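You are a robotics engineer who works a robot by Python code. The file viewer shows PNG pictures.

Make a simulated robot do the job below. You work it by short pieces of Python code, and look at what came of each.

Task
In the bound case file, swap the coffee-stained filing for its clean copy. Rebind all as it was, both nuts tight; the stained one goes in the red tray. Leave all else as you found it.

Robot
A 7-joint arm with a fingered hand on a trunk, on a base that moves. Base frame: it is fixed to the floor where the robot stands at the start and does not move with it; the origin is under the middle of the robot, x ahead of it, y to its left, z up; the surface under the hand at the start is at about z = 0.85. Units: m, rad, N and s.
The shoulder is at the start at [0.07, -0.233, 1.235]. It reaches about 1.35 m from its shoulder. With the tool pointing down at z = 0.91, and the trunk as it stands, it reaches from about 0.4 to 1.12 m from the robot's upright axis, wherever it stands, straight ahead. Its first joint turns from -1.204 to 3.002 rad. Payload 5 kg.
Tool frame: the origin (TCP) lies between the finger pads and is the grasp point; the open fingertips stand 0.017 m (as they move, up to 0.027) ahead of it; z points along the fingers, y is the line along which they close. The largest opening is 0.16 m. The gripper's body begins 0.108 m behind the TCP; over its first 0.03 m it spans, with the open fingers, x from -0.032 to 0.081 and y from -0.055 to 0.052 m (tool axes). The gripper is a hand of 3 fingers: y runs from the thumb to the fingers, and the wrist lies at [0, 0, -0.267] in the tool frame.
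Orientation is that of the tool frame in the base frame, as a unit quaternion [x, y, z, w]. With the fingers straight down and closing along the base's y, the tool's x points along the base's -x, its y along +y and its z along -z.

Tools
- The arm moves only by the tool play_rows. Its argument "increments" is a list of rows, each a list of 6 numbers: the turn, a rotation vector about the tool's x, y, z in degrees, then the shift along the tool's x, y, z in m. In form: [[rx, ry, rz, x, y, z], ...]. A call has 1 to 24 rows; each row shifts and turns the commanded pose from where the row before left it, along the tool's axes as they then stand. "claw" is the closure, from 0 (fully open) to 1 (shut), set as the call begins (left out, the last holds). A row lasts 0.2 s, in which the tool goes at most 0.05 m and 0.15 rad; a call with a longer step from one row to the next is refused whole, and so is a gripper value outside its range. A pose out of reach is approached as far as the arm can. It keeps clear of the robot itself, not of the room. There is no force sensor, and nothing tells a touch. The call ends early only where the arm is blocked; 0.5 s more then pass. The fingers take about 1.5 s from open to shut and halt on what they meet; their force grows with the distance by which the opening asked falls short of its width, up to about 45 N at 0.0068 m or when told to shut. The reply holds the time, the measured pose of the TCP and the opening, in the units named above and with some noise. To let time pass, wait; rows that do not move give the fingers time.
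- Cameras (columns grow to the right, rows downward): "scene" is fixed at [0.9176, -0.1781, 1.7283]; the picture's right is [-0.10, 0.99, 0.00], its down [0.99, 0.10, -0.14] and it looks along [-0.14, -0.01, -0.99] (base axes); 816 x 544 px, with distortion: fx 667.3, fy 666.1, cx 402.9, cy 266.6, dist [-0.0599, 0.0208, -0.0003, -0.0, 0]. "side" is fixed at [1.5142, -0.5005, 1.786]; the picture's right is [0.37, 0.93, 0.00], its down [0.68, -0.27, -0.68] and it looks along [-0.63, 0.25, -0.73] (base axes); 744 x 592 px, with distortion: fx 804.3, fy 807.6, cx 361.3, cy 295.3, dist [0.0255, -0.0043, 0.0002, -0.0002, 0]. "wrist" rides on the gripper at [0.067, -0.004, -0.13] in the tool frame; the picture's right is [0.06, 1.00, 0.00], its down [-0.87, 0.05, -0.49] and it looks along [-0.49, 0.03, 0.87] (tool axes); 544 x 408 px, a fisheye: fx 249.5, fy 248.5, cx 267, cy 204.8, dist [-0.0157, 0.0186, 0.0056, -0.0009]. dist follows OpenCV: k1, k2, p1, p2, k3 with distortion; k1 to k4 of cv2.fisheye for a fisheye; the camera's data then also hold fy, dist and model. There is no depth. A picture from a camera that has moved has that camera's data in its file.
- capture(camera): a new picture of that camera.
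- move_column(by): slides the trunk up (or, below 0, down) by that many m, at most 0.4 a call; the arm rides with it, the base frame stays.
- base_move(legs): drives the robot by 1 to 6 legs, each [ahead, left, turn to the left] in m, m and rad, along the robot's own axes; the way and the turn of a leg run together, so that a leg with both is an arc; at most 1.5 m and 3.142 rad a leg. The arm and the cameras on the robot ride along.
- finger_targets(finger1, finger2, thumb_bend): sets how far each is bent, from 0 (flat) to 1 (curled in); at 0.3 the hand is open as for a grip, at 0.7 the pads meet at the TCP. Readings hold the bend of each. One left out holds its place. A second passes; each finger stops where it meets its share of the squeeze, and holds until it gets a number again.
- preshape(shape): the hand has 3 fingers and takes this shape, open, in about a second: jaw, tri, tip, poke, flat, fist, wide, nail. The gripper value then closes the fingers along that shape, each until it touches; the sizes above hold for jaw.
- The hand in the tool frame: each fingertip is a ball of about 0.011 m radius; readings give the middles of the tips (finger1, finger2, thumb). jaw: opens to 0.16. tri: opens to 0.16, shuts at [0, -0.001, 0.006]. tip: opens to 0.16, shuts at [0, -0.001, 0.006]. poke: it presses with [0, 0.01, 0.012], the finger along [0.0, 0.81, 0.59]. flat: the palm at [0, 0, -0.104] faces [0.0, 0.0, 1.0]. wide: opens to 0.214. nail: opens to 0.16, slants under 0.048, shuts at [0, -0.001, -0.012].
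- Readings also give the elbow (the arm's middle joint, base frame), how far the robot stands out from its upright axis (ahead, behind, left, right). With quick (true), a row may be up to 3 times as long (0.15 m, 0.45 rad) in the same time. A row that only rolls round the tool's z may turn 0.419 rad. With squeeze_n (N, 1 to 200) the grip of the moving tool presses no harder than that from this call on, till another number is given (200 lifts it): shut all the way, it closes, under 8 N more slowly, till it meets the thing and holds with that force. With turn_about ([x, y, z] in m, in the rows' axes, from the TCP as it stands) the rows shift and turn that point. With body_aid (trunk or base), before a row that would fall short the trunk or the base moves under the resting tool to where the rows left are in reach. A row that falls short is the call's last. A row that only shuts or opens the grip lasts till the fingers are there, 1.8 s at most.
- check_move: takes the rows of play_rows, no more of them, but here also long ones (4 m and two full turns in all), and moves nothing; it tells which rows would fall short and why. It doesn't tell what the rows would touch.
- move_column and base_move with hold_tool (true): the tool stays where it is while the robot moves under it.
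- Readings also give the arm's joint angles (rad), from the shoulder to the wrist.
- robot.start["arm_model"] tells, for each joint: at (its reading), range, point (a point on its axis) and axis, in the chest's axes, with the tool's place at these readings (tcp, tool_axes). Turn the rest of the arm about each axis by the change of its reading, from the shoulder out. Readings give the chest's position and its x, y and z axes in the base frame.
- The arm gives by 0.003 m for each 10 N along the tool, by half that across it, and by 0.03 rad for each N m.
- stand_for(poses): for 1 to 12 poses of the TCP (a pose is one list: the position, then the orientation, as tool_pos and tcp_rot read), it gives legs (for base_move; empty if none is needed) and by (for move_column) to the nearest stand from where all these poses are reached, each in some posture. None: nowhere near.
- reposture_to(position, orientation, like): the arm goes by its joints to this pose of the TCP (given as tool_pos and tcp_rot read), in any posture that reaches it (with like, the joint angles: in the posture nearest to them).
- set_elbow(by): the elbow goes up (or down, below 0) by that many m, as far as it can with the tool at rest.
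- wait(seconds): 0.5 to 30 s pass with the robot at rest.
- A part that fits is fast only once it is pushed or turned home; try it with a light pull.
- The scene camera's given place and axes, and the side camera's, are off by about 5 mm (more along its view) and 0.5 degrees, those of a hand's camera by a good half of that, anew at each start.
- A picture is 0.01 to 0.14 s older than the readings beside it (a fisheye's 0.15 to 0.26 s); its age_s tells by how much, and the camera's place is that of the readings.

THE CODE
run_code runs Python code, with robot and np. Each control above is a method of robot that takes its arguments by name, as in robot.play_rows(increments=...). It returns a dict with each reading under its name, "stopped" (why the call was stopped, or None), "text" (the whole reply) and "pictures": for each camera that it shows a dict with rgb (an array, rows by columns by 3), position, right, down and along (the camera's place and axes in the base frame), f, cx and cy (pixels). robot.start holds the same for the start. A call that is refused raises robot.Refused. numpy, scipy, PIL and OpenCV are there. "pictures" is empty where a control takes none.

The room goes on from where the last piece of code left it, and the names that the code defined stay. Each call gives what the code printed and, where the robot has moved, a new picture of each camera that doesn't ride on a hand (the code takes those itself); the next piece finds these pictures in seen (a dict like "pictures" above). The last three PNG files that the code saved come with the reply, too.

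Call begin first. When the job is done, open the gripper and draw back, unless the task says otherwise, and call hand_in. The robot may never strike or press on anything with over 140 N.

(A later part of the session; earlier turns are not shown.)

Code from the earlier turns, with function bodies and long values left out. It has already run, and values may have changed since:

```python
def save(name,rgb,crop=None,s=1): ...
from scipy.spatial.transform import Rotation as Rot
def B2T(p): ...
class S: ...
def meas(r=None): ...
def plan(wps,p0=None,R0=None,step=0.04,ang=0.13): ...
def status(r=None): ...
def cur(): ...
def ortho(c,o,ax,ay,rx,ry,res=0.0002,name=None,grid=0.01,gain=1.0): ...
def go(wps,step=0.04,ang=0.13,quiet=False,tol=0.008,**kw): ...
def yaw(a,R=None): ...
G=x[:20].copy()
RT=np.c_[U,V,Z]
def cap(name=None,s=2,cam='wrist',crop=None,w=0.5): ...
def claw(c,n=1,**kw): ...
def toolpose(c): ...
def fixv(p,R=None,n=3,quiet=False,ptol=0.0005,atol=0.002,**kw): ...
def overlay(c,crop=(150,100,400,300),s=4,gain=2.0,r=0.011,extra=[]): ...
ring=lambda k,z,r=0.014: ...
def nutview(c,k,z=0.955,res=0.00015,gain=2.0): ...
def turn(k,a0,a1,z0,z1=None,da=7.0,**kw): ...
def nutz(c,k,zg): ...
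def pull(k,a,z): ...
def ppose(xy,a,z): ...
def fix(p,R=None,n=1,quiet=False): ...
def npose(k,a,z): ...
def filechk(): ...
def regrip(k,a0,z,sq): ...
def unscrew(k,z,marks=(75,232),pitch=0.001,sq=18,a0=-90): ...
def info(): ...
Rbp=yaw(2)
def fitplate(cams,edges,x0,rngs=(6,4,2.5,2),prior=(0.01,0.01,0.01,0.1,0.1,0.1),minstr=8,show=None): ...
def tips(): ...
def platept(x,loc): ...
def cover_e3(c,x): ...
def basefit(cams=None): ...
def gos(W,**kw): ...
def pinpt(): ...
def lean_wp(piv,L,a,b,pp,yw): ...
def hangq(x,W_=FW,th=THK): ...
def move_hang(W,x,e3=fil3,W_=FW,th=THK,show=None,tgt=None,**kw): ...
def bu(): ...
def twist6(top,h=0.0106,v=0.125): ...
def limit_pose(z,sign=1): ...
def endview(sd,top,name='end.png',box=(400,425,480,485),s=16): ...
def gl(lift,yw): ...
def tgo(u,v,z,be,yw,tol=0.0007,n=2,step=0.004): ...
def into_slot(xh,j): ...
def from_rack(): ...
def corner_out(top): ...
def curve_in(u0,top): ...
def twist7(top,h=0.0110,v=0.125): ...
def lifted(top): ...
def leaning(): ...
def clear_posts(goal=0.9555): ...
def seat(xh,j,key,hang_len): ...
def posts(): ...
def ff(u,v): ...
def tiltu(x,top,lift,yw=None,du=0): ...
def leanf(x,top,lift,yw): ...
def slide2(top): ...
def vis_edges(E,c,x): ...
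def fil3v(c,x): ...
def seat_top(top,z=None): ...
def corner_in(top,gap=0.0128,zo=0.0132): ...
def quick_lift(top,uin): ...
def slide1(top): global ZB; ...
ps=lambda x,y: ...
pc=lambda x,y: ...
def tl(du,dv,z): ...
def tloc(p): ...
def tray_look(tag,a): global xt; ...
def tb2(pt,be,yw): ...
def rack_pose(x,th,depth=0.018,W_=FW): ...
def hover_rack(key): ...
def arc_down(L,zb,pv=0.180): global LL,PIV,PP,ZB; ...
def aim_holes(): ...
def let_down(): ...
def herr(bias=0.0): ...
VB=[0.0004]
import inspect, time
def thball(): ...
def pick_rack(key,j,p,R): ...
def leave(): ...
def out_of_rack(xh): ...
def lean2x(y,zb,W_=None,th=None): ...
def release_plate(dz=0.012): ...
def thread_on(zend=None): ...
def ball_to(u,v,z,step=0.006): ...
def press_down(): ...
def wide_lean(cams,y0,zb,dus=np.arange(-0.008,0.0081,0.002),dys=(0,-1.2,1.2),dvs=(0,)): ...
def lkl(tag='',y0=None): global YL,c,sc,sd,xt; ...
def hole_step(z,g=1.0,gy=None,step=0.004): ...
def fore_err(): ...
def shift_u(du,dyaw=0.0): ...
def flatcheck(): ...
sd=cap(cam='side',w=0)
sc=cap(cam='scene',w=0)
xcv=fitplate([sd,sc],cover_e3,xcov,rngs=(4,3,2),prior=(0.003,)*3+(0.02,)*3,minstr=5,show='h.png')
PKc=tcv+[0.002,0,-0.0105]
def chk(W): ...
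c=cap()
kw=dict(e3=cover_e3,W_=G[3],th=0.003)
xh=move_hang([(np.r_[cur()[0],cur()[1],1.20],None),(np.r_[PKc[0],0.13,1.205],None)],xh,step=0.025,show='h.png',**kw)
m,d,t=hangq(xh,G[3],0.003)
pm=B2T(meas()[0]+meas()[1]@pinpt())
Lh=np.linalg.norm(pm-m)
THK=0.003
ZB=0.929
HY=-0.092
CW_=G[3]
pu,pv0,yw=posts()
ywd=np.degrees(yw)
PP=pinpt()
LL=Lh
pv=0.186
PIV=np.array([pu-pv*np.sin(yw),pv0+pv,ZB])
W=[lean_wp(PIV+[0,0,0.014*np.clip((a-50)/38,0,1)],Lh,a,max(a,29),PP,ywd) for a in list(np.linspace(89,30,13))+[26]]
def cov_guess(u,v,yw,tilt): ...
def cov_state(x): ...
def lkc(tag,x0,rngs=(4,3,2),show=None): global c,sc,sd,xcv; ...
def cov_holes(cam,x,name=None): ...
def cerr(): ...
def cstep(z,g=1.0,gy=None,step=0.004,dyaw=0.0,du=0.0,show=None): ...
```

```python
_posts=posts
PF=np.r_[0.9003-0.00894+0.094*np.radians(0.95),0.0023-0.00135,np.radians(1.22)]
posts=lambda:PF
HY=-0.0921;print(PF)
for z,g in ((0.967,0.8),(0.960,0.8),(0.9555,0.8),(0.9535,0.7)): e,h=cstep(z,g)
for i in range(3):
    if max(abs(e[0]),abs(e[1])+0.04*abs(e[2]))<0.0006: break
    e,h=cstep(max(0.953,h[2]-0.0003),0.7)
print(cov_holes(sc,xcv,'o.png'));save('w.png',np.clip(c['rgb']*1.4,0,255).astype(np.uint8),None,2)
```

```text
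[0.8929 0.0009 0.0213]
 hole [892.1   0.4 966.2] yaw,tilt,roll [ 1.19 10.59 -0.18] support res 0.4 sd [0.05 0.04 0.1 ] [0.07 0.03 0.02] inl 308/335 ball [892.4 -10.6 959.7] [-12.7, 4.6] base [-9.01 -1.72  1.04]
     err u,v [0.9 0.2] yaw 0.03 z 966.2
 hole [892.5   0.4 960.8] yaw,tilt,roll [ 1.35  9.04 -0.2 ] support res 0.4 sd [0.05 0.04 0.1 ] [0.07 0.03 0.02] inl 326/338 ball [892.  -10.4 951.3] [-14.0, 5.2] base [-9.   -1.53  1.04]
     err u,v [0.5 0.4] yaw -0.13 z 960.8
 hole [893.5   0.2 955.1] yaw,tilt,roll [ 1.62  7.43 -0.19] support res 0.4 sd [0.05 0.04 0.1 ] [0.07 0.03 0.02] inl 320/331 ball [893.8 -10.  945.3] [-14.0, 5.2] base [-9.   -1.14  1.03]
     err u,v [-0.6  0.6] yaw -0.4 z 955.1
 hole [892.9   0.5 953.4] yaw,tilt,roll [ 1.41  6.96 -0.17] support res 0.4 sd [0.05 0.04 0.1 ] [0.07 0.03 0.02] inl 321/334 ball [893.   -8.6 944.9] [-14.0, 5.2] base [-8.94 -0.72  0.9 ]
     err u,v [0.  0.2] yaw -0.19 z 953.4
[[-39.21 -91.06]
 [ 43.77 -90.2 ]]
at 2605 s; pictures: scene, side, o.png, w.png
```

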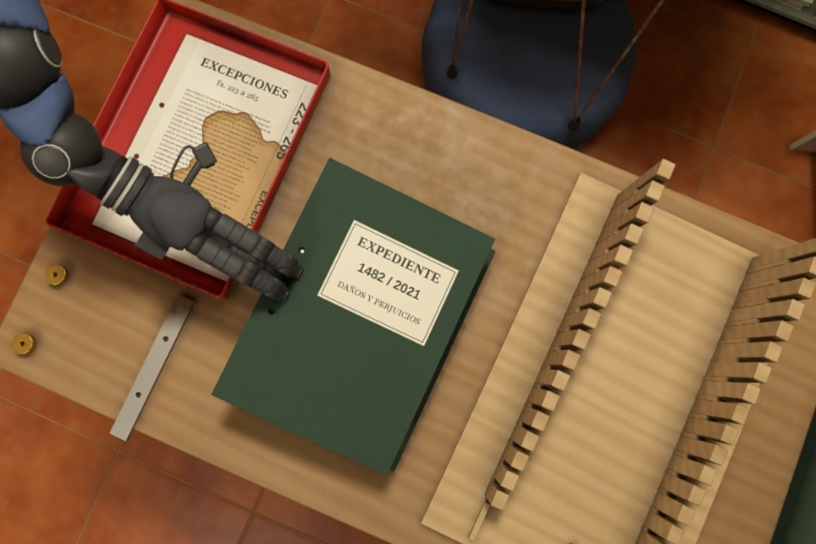

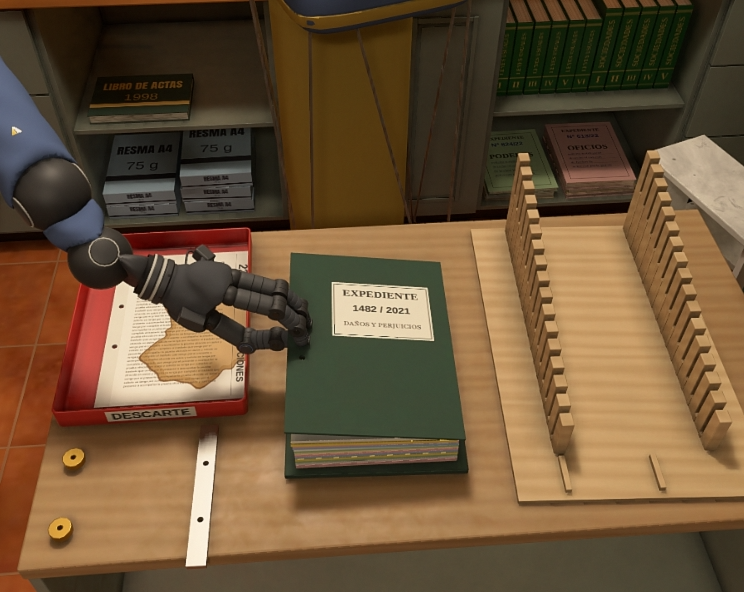

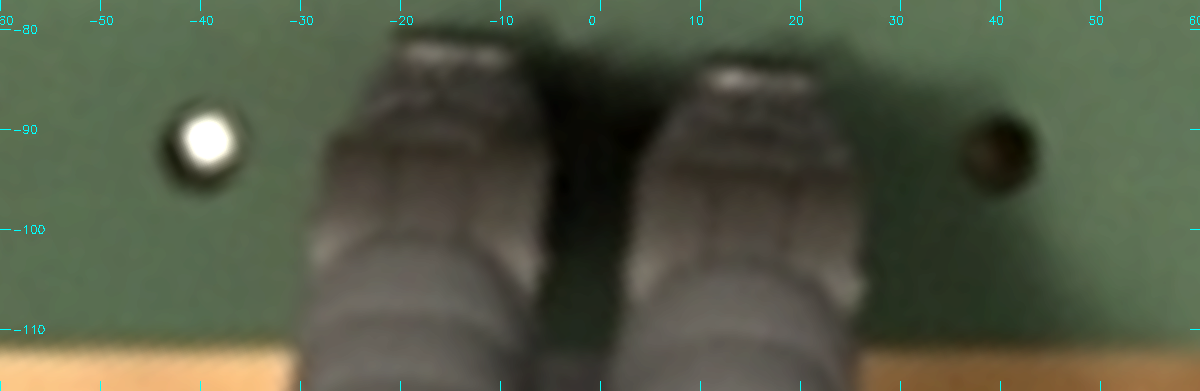

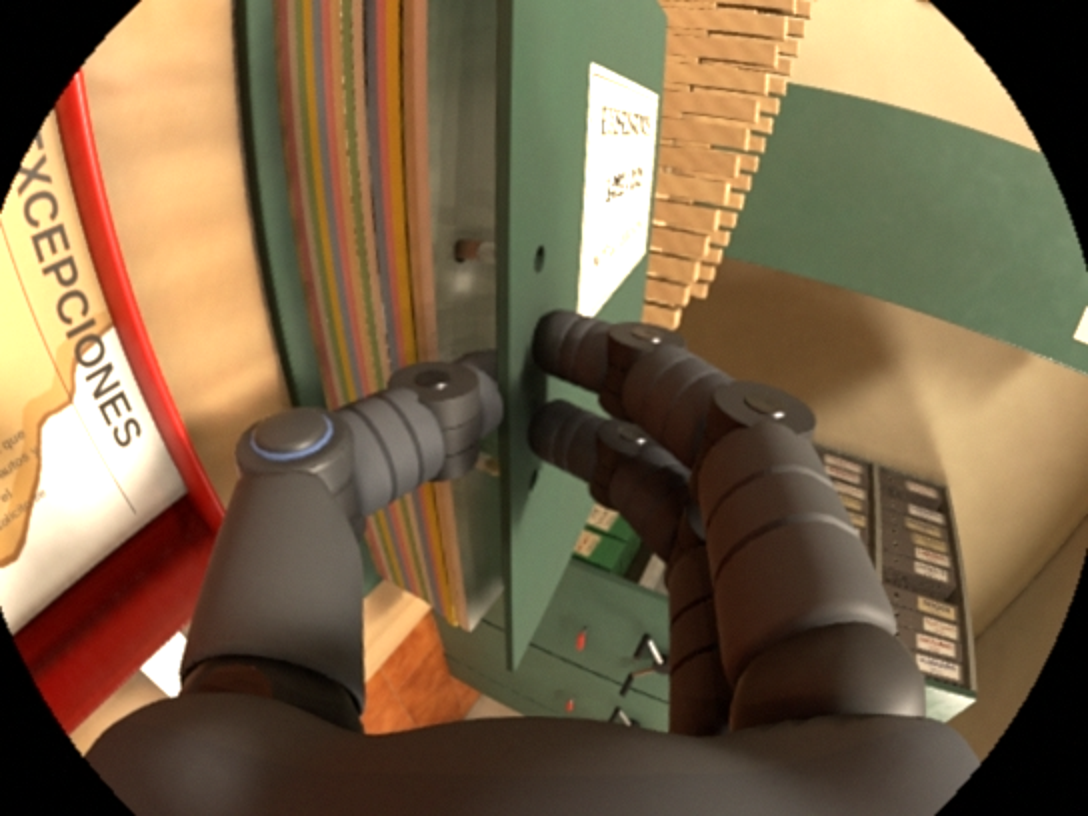

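```python
VB[0]=0.0003
e,h=cstep(0.9503,0.5,gy=0,step=0.002)
e,h=cstep(0.9478,0.5,gy=0,step=0.002)
print(cov_holes(sc,xcv,'o.png'));save('w.png',np.clip(c['rgb']*1.4,0,255).astype(np.uint8),None,2);print(tips())
```

```text
hole [892.7   0.7 951.5] yaw,tilt,roll [ 1.32  6.39 -0.16] support res 0.4 sd [0.05 0.04 0.1 ] [0.07 0.03 0.02] inl 324/337 ball [892.5 -10.3 941.7] [-14.0, 5.2] base [-8.99 -0.14  0.93]
     err u,v [0.2 0.4] yaw -0.1 z 951.5
 hole [892.8   1.7 949. ] yaw,tilt,roll [ 1.37  5.76 -0.19] support res 0.3 sd [0.05 0.04 0.1 ] [0.07 0.03 0.02] inl 319/333 ball [892.6  -9.2 940.4] [-13.2, 4.4] base [-9.08  1.34  1.02]
     err u,v [ 0.1 -0.6] yaw -0.15 z 949.0
[[-39.54 -93.01]
 [ 43.91 -90.41]]
[[14.9, 9.5, 6.0], [-14.1, 9.7, 6.6], [0.3, -13.2, 4.4]]
at 2607 s; pictures: scene, side, o.png, w.png
```

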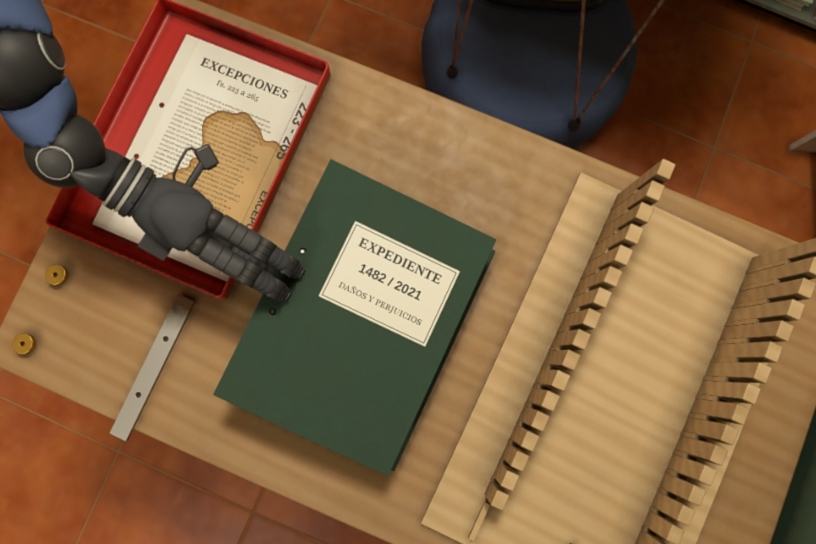

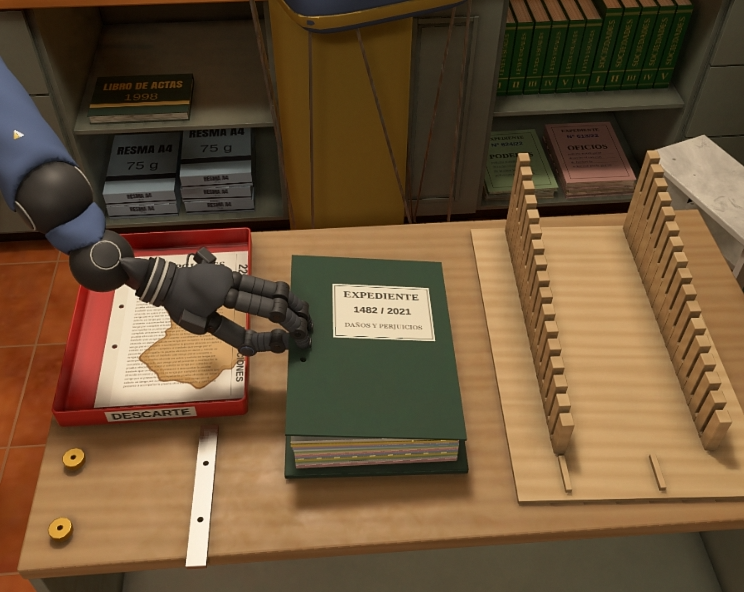

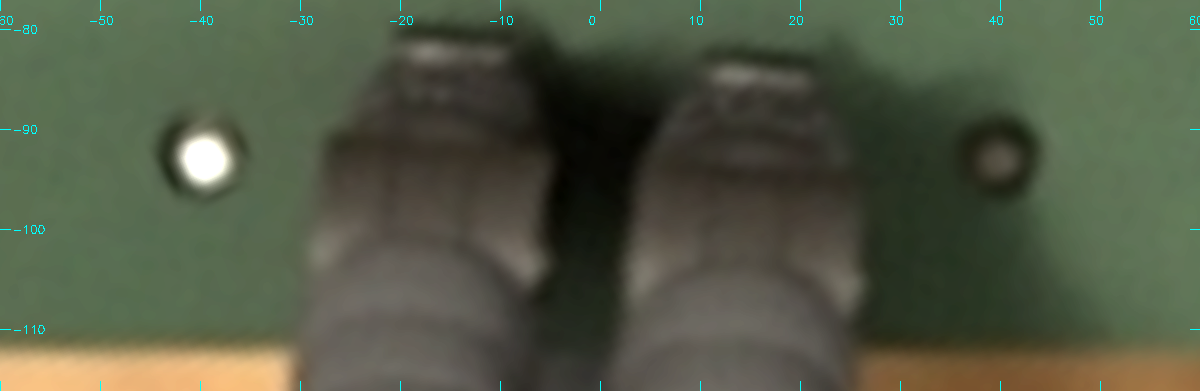

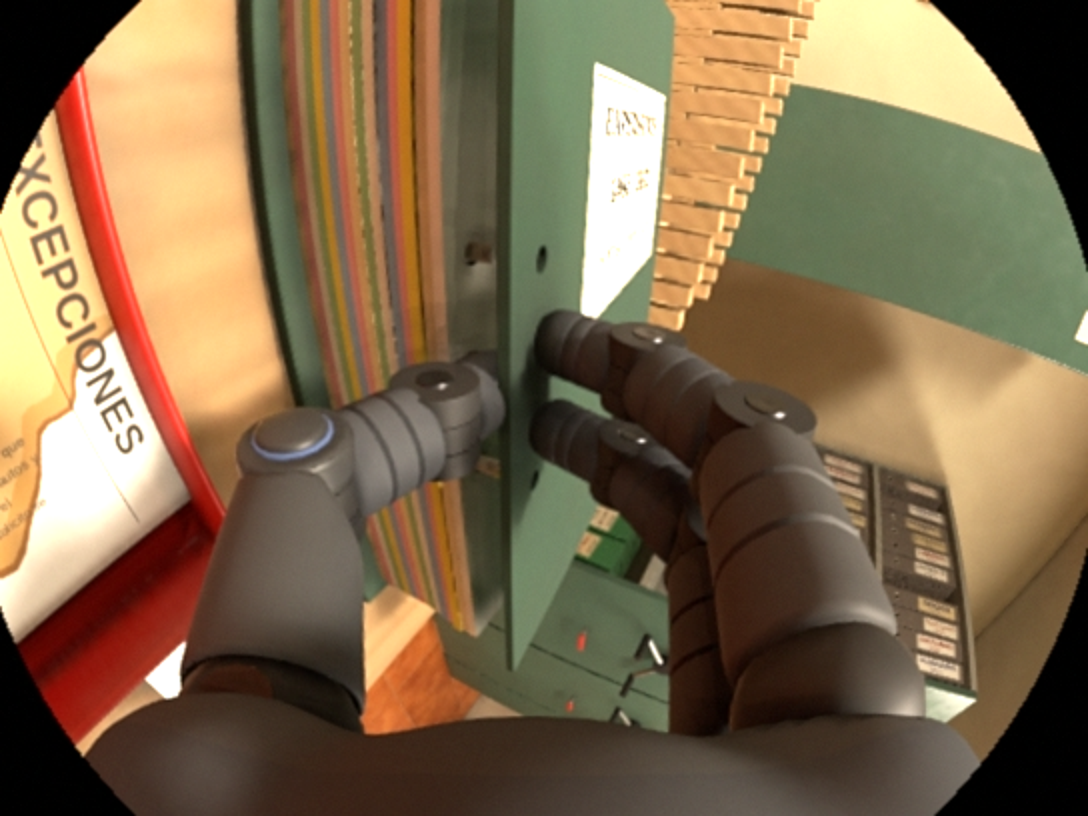

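```python
go([(cur()+[0,-0.0003,-0.0018],None)],step=0.002,quiet=True);lkc('low',xcv)
S.last=robot.finger_targets(finger1=0.62,finger2=0.62);lkc('open',xcv)
print(cov_holes(sc,xcv,'o.png'));save('w.png',np.clip(c['rgb']*1.4,0,255).astype(np.uint8),None,2);print(tips())
```

```text
low hole [892.9   1.7 948.9] yaw,tilt,roll [ 1.37  5.71 -0.19] support res 0.4 sd [0.05 0.04 0.1 ] [0.07 0.03 0.02] inl 325/339 ball [892.3  -9.8 939.6] [-13.2, 4.4] base [-9.06  1.37  1.04]
open hole [892.9   1.8 951.2] yaw,tilt,roll [ 1.38  6.34 -0.17] support res 0.5 sd [0.05 0.04 0.1 ] [0.07 0.03 0.02] inl 326/338 ball [892.7 -10.2 941. ] [-10.5, 2.7] base [-9.06  1.22  1.05]
[[-39.37 -92.67]
 [ 46.2  -90.82]]
[[15.3, 25.5, 7.1], [-14.9, 25.4, 6.0], [0.1, -10.5, 2.7]]
at 2609 s; pictures: scene, side, o.png, w.png
```

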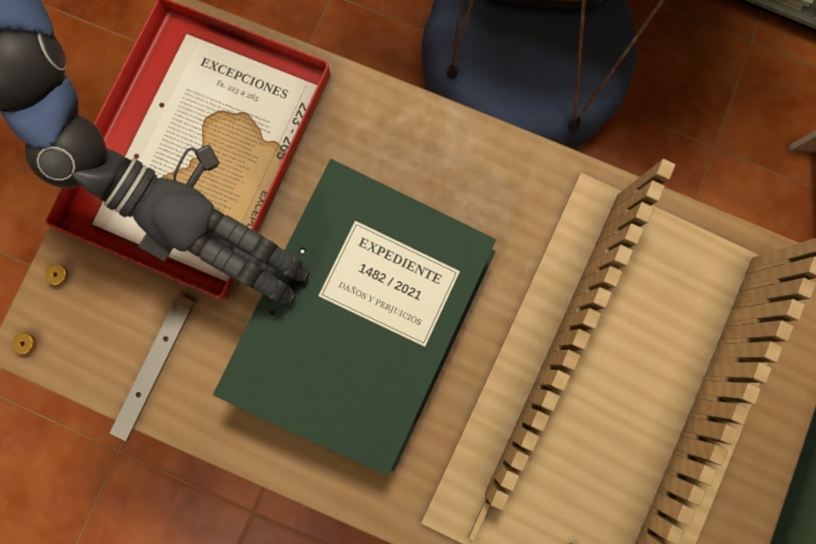

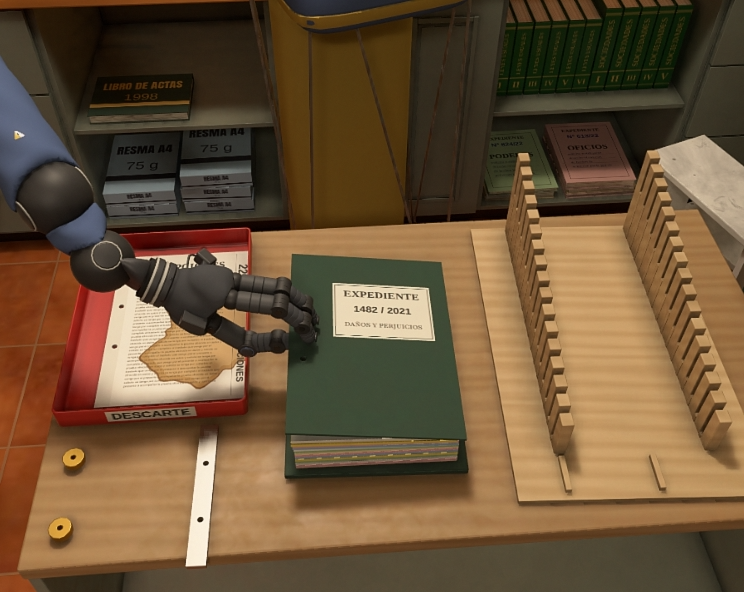

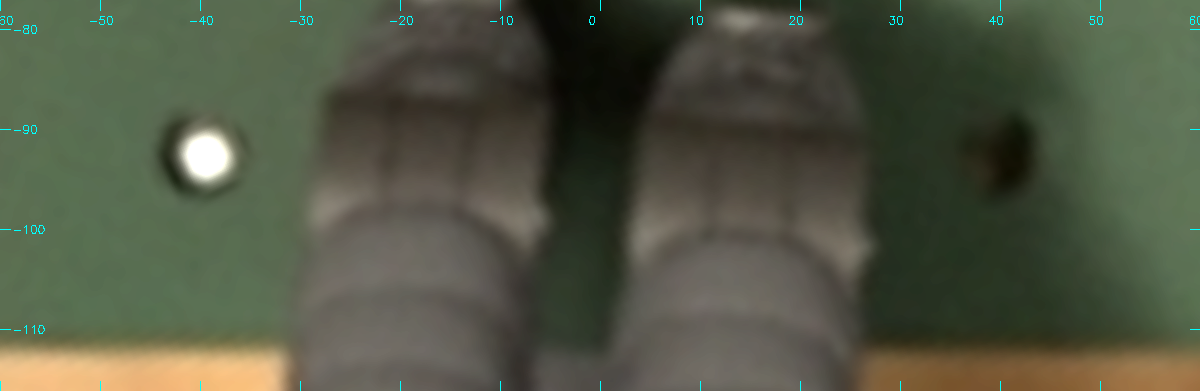

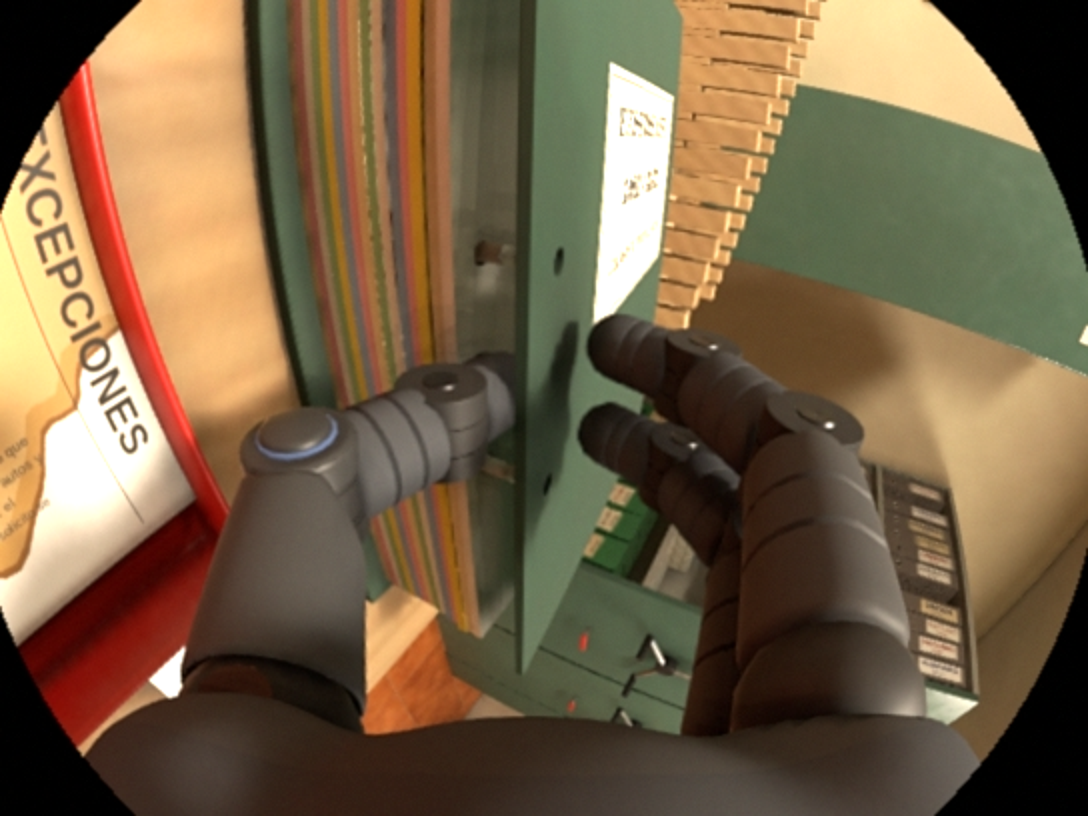

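```python
for i in range(2):
    z0=cov_state(xcv)[0][2]
    go([(cur()+[0,0,-0.0016],None)],step=0.002,quiet=True);lkc('low',xcv);status()
print(cov_holes(sc,xcv,'o.png'));save('w.png',np.clip(c['rgb']*1.4,0,255).astype(np.uint8),None,2);print(tips())
```

```text
low hole [892.9   1.8 951.2] yaw,tilt,roll [ 1.38  6.33 -0.18] support res 0.5 sd [0.05 0.04 0.1 ] [0.07 0.03 0.02] inl 323/335 ball [893.   -9.1 939.5] [-9.6, 2.8] base [-9.06  1.23  1.04]
t 2610.3 T [ 0.8931 -0.0068  0.9492] err mm [2.4 0.8 1.1] deg [-0.6   0.19  0.17] gap 0.0239 q [1.611, 1.335, -2.096, 1.761, -0.222, 0.576, 1.066] stop None
low hole [892.9   1.8 951.2] yaw,tilt,roll [ 1.37  6.31 -0.17] support res 0.5 sd [0.05 0.04 0.1 ] [0.07 0.03 0.02] inl 322/333 ball [892.5  -8.6 940.1] [-8.1, 3.1] base [-9.04  1.22  1.05]
t 2611.5 T [ 0.8925 -0.0073  0.9487] err mm [1.8 0.4 2.2] deg [-0.58  0.03  0.21] gap 0.0228 q [1.609, 1.333, -2.096, 1.761, -0.22, 0.574, 1.065] stop None
[[-39.38 -92.66]
 [ 46.08 -91.21]]
[[15.3, 25.5, 7.1], [-14.9, 25.4, 6.0], [0.1, -8.1, 3.1]]
at 2611 s; pictures: scene, side, o.png, w.png
```

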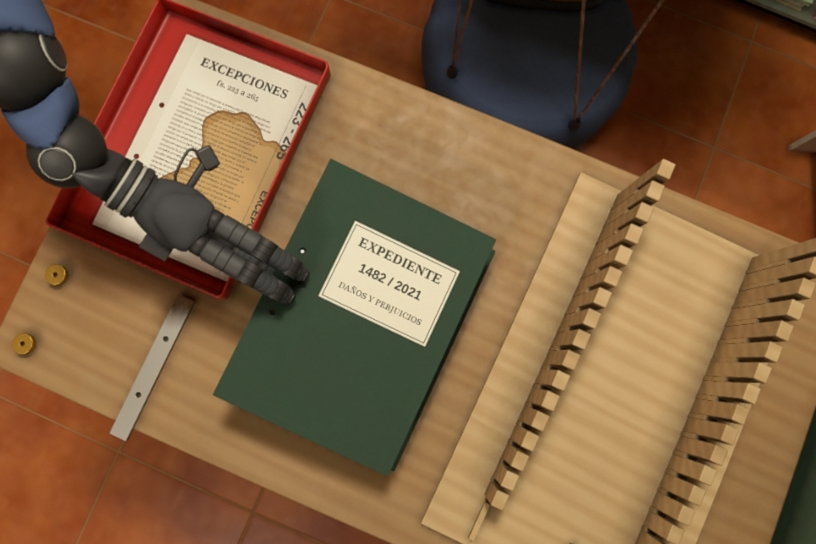

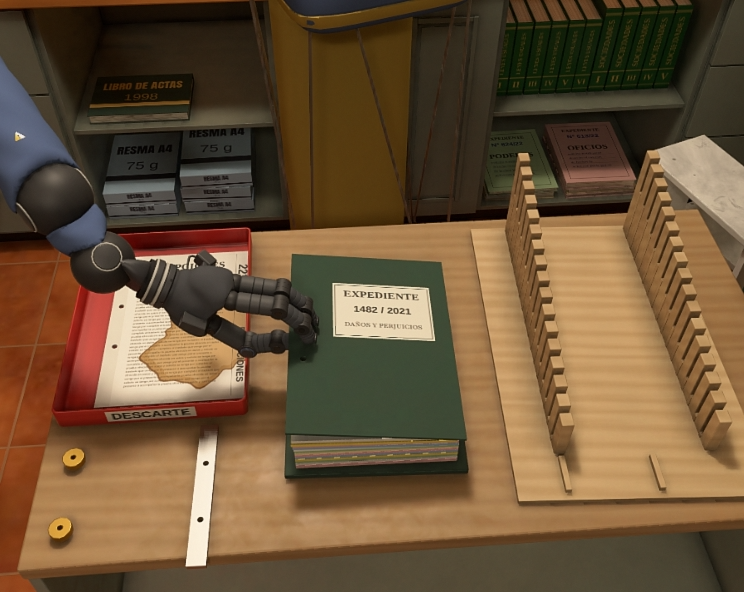

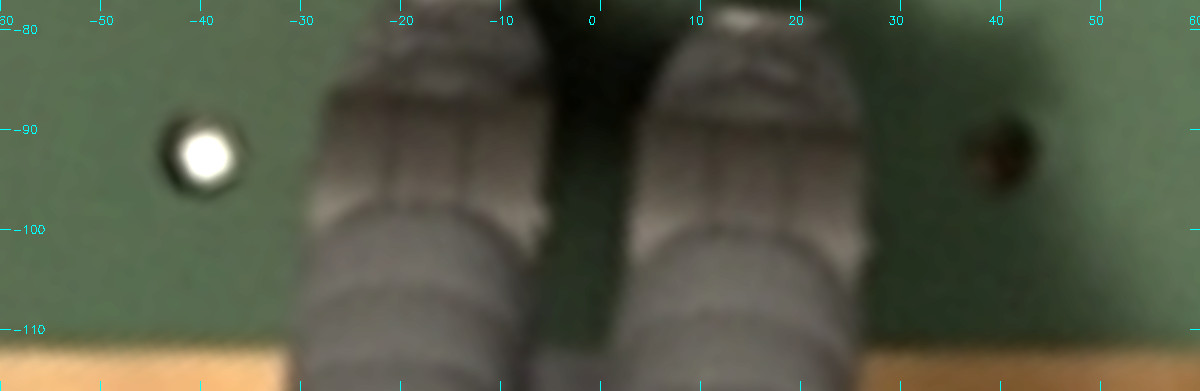

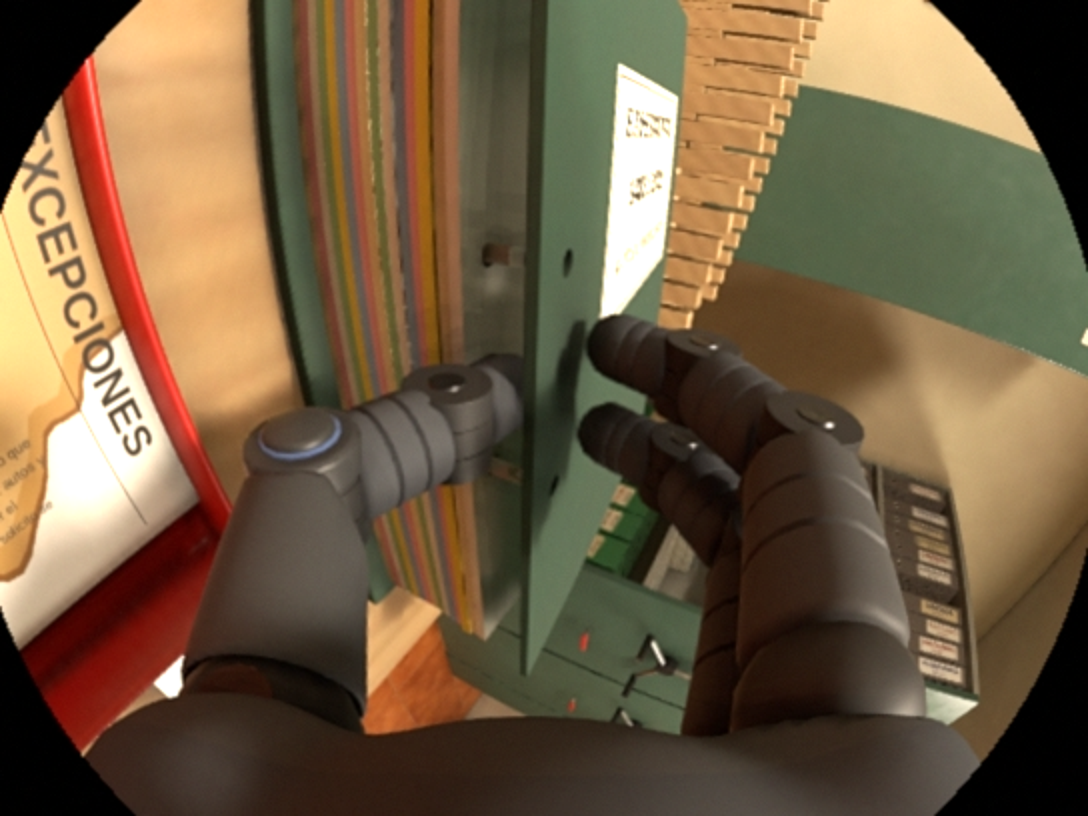

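```python
go([(cur()+[0,0,0.004],None)],step=0.002,quiet=True);lkc('up',xcv);status()
def cmove(d,tag=''):
    go([(cur()+d,None)],step=0.002,quiet=True);x=xcv.copy();lkc(tag,x,rngs=(5,3,2))
cmove([0,-0.003,0]);cmove([0,-0.003,0]);cmove([0,-0.003,-0.001])
save('w.png',np.clip(c['rgb']*1.4,0,255).astype(np.uint8),None,2);print(cov_holes(sc,xcv,'o.png'))
```

```text
up hole [892.9   2.  950.7] yaw,tilt,roll [ 1.37  6.19 -0.17] support res 0.5 sd [0.05 0.04 0.1 ] [0.07 0.03 0.02] inl 326/337 ball [893.   -9.4 939.1] [-10.6, 3.6] base [-9.06  1.49  1.03]
t 2612.6 T [ 0.8931 -0.0074  0.9501] err mm [ 2.4  0.3 -0.4] deg [-0.44  0.15  0.26] gap 0.0247 q [1.611, 1.337, -2.091, 1.765, -0.223, 0.576, 1.066] stop None
 hole [892.8   1.8 950.9] yaw,tilt,roll [ 1.37  6.25 -0.17] support res 0.5 sd [0.05 0.04 0.1 ] [0.07 0.03 0.02] inl 324/335 ball [892.5 -10.  940.6] [-10.1, 3.9] base [-9.07  1.34  1.02]
 hole [892.9   1.8 950. ] yaw,tilt,roll [ 1.37  5.97 -0.19] support res 0.5 sd [0.05 0.04 0.1 ] [0.07 0.03 0.02] inl 322/332 ball [892.6 -15.1 940.9] [-11.4, 3.8] base [-9.06  1.42  1.03]
 hole [893.    1.2 948.6] yaw,tilt,roll [ 1.42  5.54 -0.2 ] support res 0.5 sd [0.05 0.04 0.1 ] [0.08 0.04 0.02] inl 319/333 ball [892.1 -17.9 938.4] [-11.7, 4.0] base [-9.03  0.94  1.11]
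[[-39.76 -92.6 ]
 [ 42.08 -88.06]]
at 2616 s; pictures: scene, side, w.png, o.png
```

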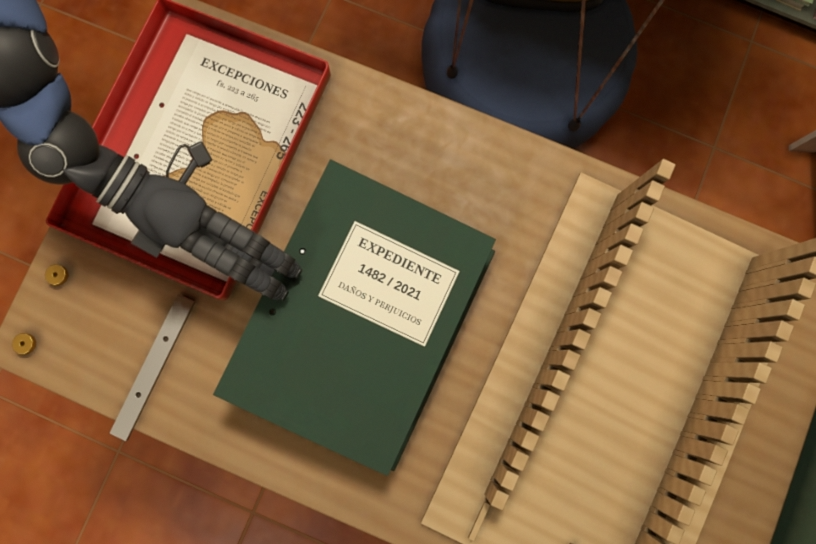

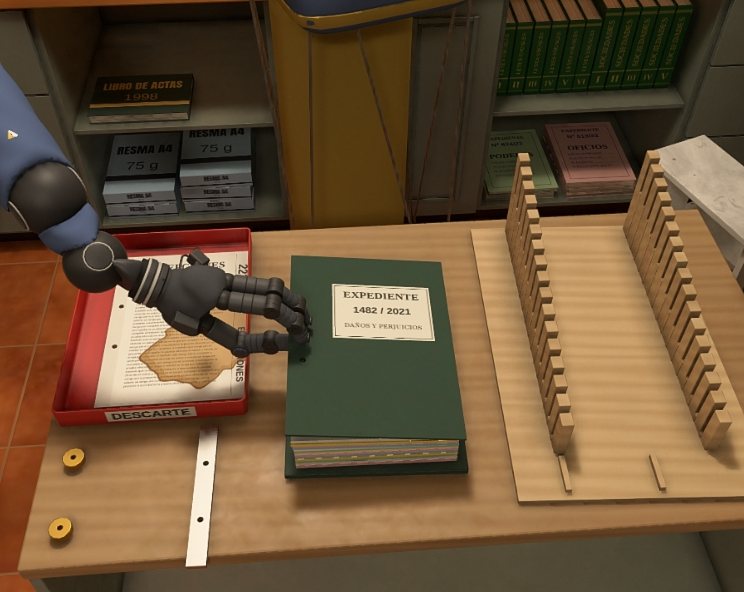

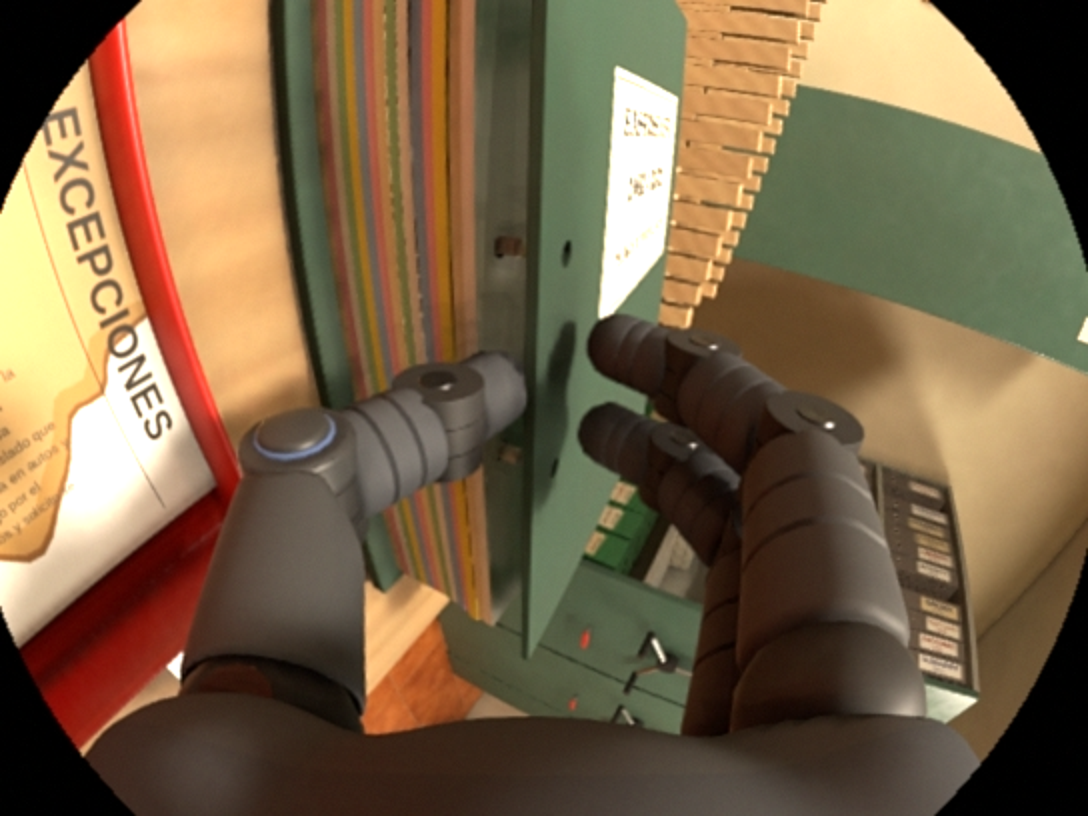

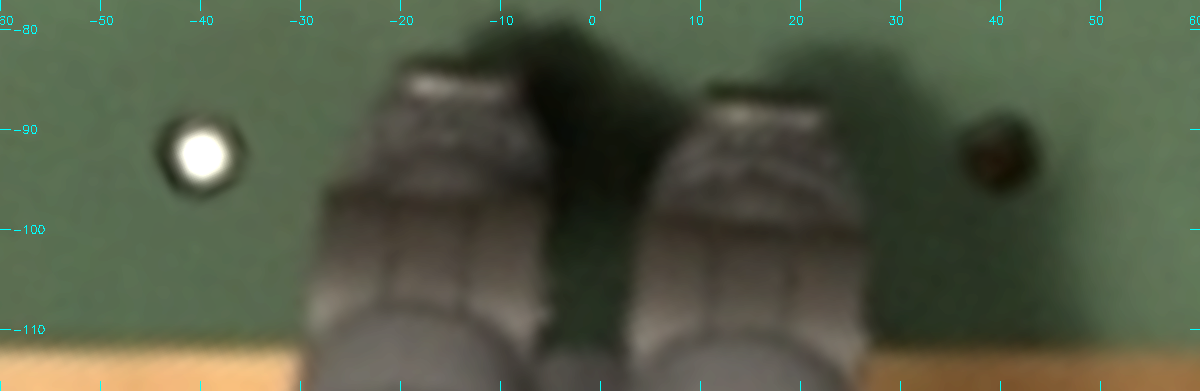

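```python
def cmove(d,tag=''):
    global xcv
    go([(cur()+d,None)],step=0.002,quiet=True);h,y,tl,_=cov_state(xcv);best=None
    cams=[cap(cam='side'),cap(cam='scene',w=0)]
    for t in (tl,tl-0.012,tl-0.03,0.045,0.02,0.0):
        if t<0 or t>tl+1e-6: continue
        x=fitplate(cams,cover_e3,cov_guess(h[0],h[1],y,t),rngs=(4,2),prior=(0.005,)*3+(0.05,)*3,minstr=6)
        if best is None or S.fitinfo['inl']>best[0]: best=(S.fitinfo['inl'],x)
        if best[0]>305: break
    lkc(tag,best[1],rngs=(3,2))
cmove([0,-0.002,-0.002]);cmove([0,-0.003,-0.002]);cmove([0,-0.004,-0.001]);cmove([0,-0.005,0.0]);cmove([0,-0.008,0.002])
save('w.png',np.clip(c['rgb']*1.4,0,255).astype(np.uint8),None,2)
```

```text
hole [893.1   0.7 946. ] yaw,tilt,roll [ 1.42  4.8  -0.14] support res 0.4 sd [0.05 0.04 0.11] [0.08 0.04 0.02] inl 319/333 ball [894.3 -20.2 936.7] [-10.9, 3.5] base [-9.03  0.38  1.03]
 hole [893.    0.6 945.3] yaw,tilt,roll [ 1.41  4.62 -0.14] support res 0.4 sd [0.05 0.04 0.11] [0.08 0.04 0.02] inl 319/333 ball [893.3 -22.7 937.2] [-9.8, 2.5] base [-9.03  0.39  1.04]
 hole [893.    1.6 936. ] yaw,tilt,roll [ 1.35  1.97 -0.12] support res 0.3 sd [0.05 0.04 0.1 ] [0.08 0.03 0.02] inl 331/340 ball [893.6 -27.4 930.3] [-14.3, 5.1] base [-9.07  2.06  1.03]
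 hole [892.9   1.7 930. ] yaw,tilt,roll [ 1.33  0.18 -0.17] support res 0.4 sd [0.05 0.04 0.1 ] [0.08 0.03 0.02] inl 335/347 ball [892.3 -33.1 930.9] [-13.1, 4.9] base [-9.06  2.25  1.04]
 hole [892.9   1.7 930. ] yaw,tilt,roll [ 1.32  0.17 -0.17] support res 0.4 sd [0.05 0.04 0.09] [0.08 0.03 0.02] inl 341/355 ball [893.5 -40.  933.8] [-13.1, 4.9] base [-9.07  2.25  1.03]
at 2626 s; pictures: scene, side, w.png
```

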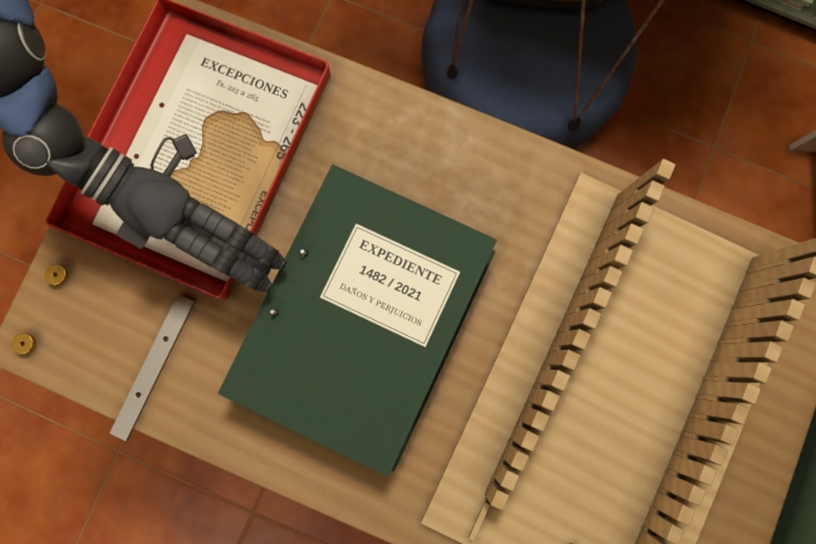

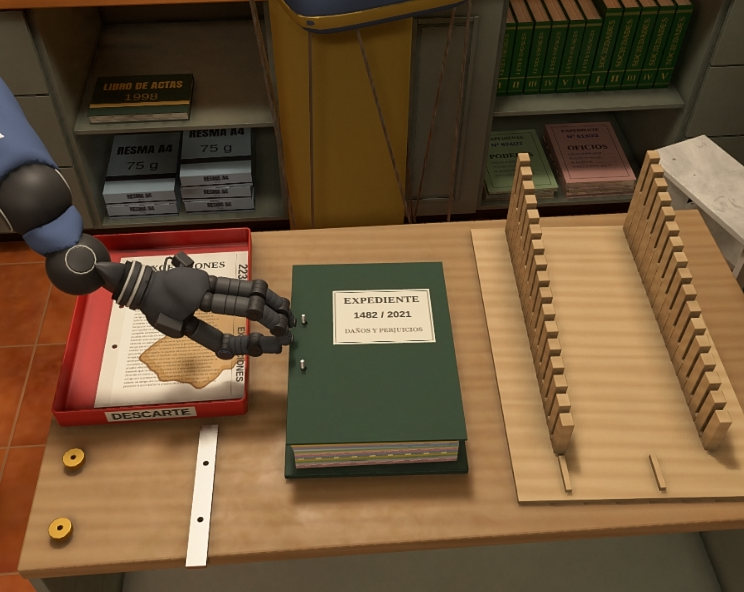

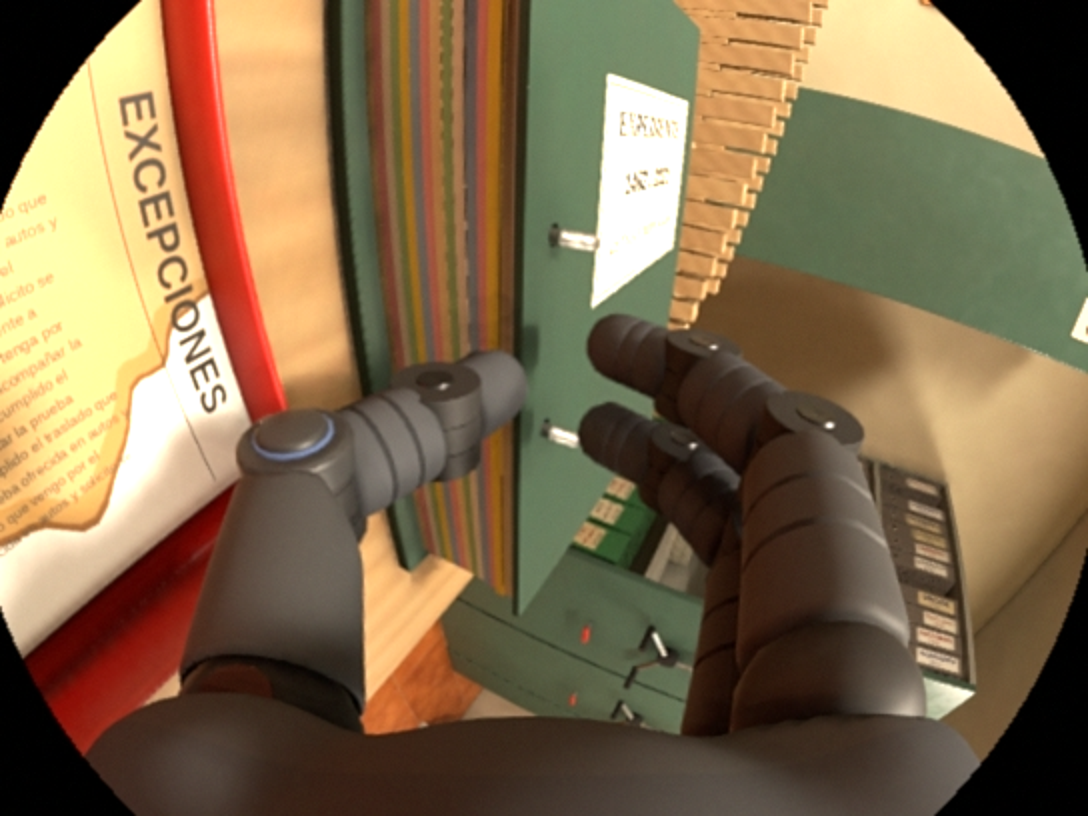

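```python
leave()
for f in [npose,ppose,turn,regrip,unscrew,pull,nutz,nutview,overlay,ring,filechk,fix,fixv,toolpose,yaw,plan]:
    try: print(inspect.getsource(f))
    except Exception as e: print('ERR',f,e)
for n in ['BP','Rbp','BC','NP','NOFF']: print(n,globals().get(n))
print(np.round(RT.T@Rbp,3))
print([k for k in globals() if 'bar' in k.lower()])
```

```text
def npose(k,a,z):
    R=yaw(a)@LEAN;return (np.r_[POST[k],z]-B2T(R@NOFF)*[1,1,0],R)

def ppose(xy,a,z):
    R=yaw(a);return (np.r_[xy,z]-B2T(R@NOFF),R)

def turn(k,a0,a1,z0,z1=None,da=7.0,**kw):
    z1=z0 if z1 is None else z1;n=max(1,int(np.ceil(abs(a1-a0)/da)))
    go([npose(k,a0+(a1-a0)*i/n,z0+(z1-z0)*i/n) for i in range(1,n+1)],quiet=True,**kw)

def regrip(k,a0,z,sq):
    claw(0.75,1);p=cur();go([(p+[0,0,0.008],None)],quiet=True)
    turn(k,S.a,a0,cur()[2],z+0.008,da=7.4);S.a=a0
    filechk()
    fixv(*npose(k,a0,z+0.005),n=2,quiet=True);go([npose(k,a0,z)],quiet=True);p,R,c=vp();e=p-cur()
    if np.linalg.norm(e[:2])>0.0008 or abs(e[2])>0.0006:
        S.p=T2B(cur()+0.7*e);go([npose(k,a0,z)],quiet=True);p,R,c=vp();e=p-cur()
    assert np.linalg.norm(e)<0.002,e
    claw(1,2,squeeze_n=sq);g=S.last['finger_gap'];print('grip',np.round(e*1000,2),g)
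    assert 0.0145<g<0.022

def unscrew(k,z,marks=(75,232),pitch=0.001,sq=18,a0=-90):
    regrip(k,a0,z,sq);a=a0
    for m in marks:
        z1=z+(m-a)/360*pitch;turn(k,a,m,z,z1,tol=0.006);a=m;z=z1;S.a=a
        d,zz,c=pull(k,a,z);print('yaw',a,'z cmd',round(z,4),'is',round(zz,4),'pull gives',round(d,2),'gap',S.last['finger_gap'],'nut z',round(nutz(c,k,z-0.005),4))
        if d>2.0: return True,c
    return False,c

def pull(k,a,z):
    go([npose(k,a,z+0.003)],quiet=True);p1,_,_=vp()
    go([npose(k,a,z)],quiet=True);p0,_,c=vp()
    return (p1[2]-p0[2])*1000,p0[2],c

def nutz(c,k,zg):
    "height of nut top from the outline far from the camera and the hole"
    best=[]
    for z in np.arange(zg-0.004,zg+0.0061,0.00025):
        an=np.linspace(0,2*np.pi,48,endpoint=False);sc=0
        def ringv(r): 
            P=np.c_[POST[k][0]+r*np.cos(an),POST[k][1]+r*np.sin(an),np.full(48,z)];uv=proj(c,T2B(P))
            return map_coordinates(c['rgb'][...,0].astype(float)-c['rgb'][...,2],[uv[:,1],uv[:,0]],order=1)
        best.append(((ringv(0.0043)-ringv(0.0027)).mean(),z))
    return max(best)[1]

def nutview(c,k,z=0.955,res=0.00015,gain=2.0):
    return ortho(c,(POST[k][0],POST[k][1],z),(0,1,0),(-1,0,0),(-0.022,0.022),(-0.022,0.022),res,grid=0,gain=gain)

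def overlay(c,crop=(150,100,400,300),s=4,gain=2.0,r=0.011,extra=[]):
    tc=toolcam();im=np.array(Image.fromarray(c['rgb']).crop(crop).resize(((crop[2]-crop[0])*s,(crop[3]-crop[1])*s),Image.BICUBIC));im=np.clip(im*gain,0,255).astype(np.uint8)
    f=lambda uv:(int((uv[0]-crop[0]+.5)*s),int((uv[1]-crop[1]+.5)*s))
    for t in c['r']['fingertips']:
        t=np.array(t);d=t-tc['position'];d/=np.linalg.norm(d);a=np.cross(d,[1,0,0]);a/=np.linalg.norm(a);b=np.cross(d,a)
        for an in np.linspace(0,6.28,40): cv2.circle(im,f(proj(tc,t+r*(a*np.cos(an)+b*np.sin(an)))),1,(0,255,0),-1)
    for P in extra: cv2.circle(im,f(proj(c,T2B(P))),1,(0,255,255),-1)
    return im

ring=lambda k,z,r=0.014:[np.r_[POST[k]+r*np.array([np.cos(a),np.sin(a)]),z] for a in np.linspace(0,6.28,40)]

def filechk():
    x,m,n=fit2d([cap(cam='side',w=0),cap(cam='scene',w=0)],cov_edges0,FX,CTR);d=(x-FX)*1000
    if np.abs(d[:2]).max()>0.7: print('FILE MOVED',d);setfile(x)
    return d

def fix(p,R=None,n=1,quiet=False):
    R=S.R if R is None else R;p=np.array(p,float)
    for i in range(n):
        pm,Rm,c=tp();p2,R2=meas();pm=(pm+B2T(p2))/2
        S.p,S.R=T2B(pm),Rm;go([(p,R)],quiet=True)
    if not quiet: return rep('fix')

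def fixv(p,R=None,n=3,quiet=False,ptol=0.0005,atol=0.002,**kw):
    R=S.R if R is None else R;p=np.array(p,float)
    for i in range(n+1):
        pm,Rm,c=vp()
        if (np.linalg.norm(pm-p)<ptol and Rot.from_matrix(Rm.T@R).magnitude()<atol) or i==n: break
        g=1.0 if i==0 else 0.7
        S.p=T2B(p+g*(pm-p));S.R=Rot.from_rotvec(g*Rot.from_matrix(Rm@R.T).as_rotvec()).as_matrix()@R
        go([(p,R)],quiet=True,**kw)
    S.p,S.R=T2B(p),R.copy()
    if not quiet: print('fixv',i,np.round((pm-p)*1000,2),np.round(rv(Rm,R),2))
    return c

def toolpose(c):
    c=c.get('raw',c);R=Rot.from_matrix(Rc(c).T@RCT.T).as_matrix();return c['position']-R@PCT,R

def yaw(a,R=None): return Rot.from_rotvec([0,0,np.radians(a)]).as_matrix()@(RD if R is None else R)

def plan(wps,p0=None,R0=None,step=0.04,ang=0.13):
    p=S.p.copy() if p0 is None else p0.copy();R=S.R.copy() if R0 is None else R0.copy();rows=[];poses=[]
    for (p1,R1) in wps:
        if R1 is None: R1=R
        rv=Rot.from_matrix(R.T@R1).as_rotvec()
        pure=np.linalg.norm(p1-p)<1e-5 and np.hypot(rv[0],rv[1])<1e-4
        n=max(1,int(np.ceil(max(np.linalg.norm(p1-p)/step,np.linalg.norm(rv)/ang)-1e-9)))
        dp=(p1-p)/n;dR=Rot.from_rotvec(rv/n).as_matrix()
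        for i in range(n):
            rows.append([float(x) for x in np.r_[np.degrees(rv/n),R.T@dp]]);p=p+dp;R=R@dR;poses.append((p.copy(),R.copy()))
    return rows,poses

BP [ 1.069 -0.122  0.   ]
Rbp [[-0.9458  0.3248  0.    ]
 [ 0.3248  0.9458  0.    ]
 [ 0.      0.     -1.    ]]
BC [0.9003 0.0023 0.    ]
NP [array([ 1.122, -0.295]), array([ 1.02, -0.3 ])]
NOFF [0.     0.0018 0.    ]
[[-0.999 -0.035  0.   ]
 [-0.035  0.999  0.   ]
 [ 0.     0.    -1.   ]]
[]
at 2628 s; pictures: scene, side
```

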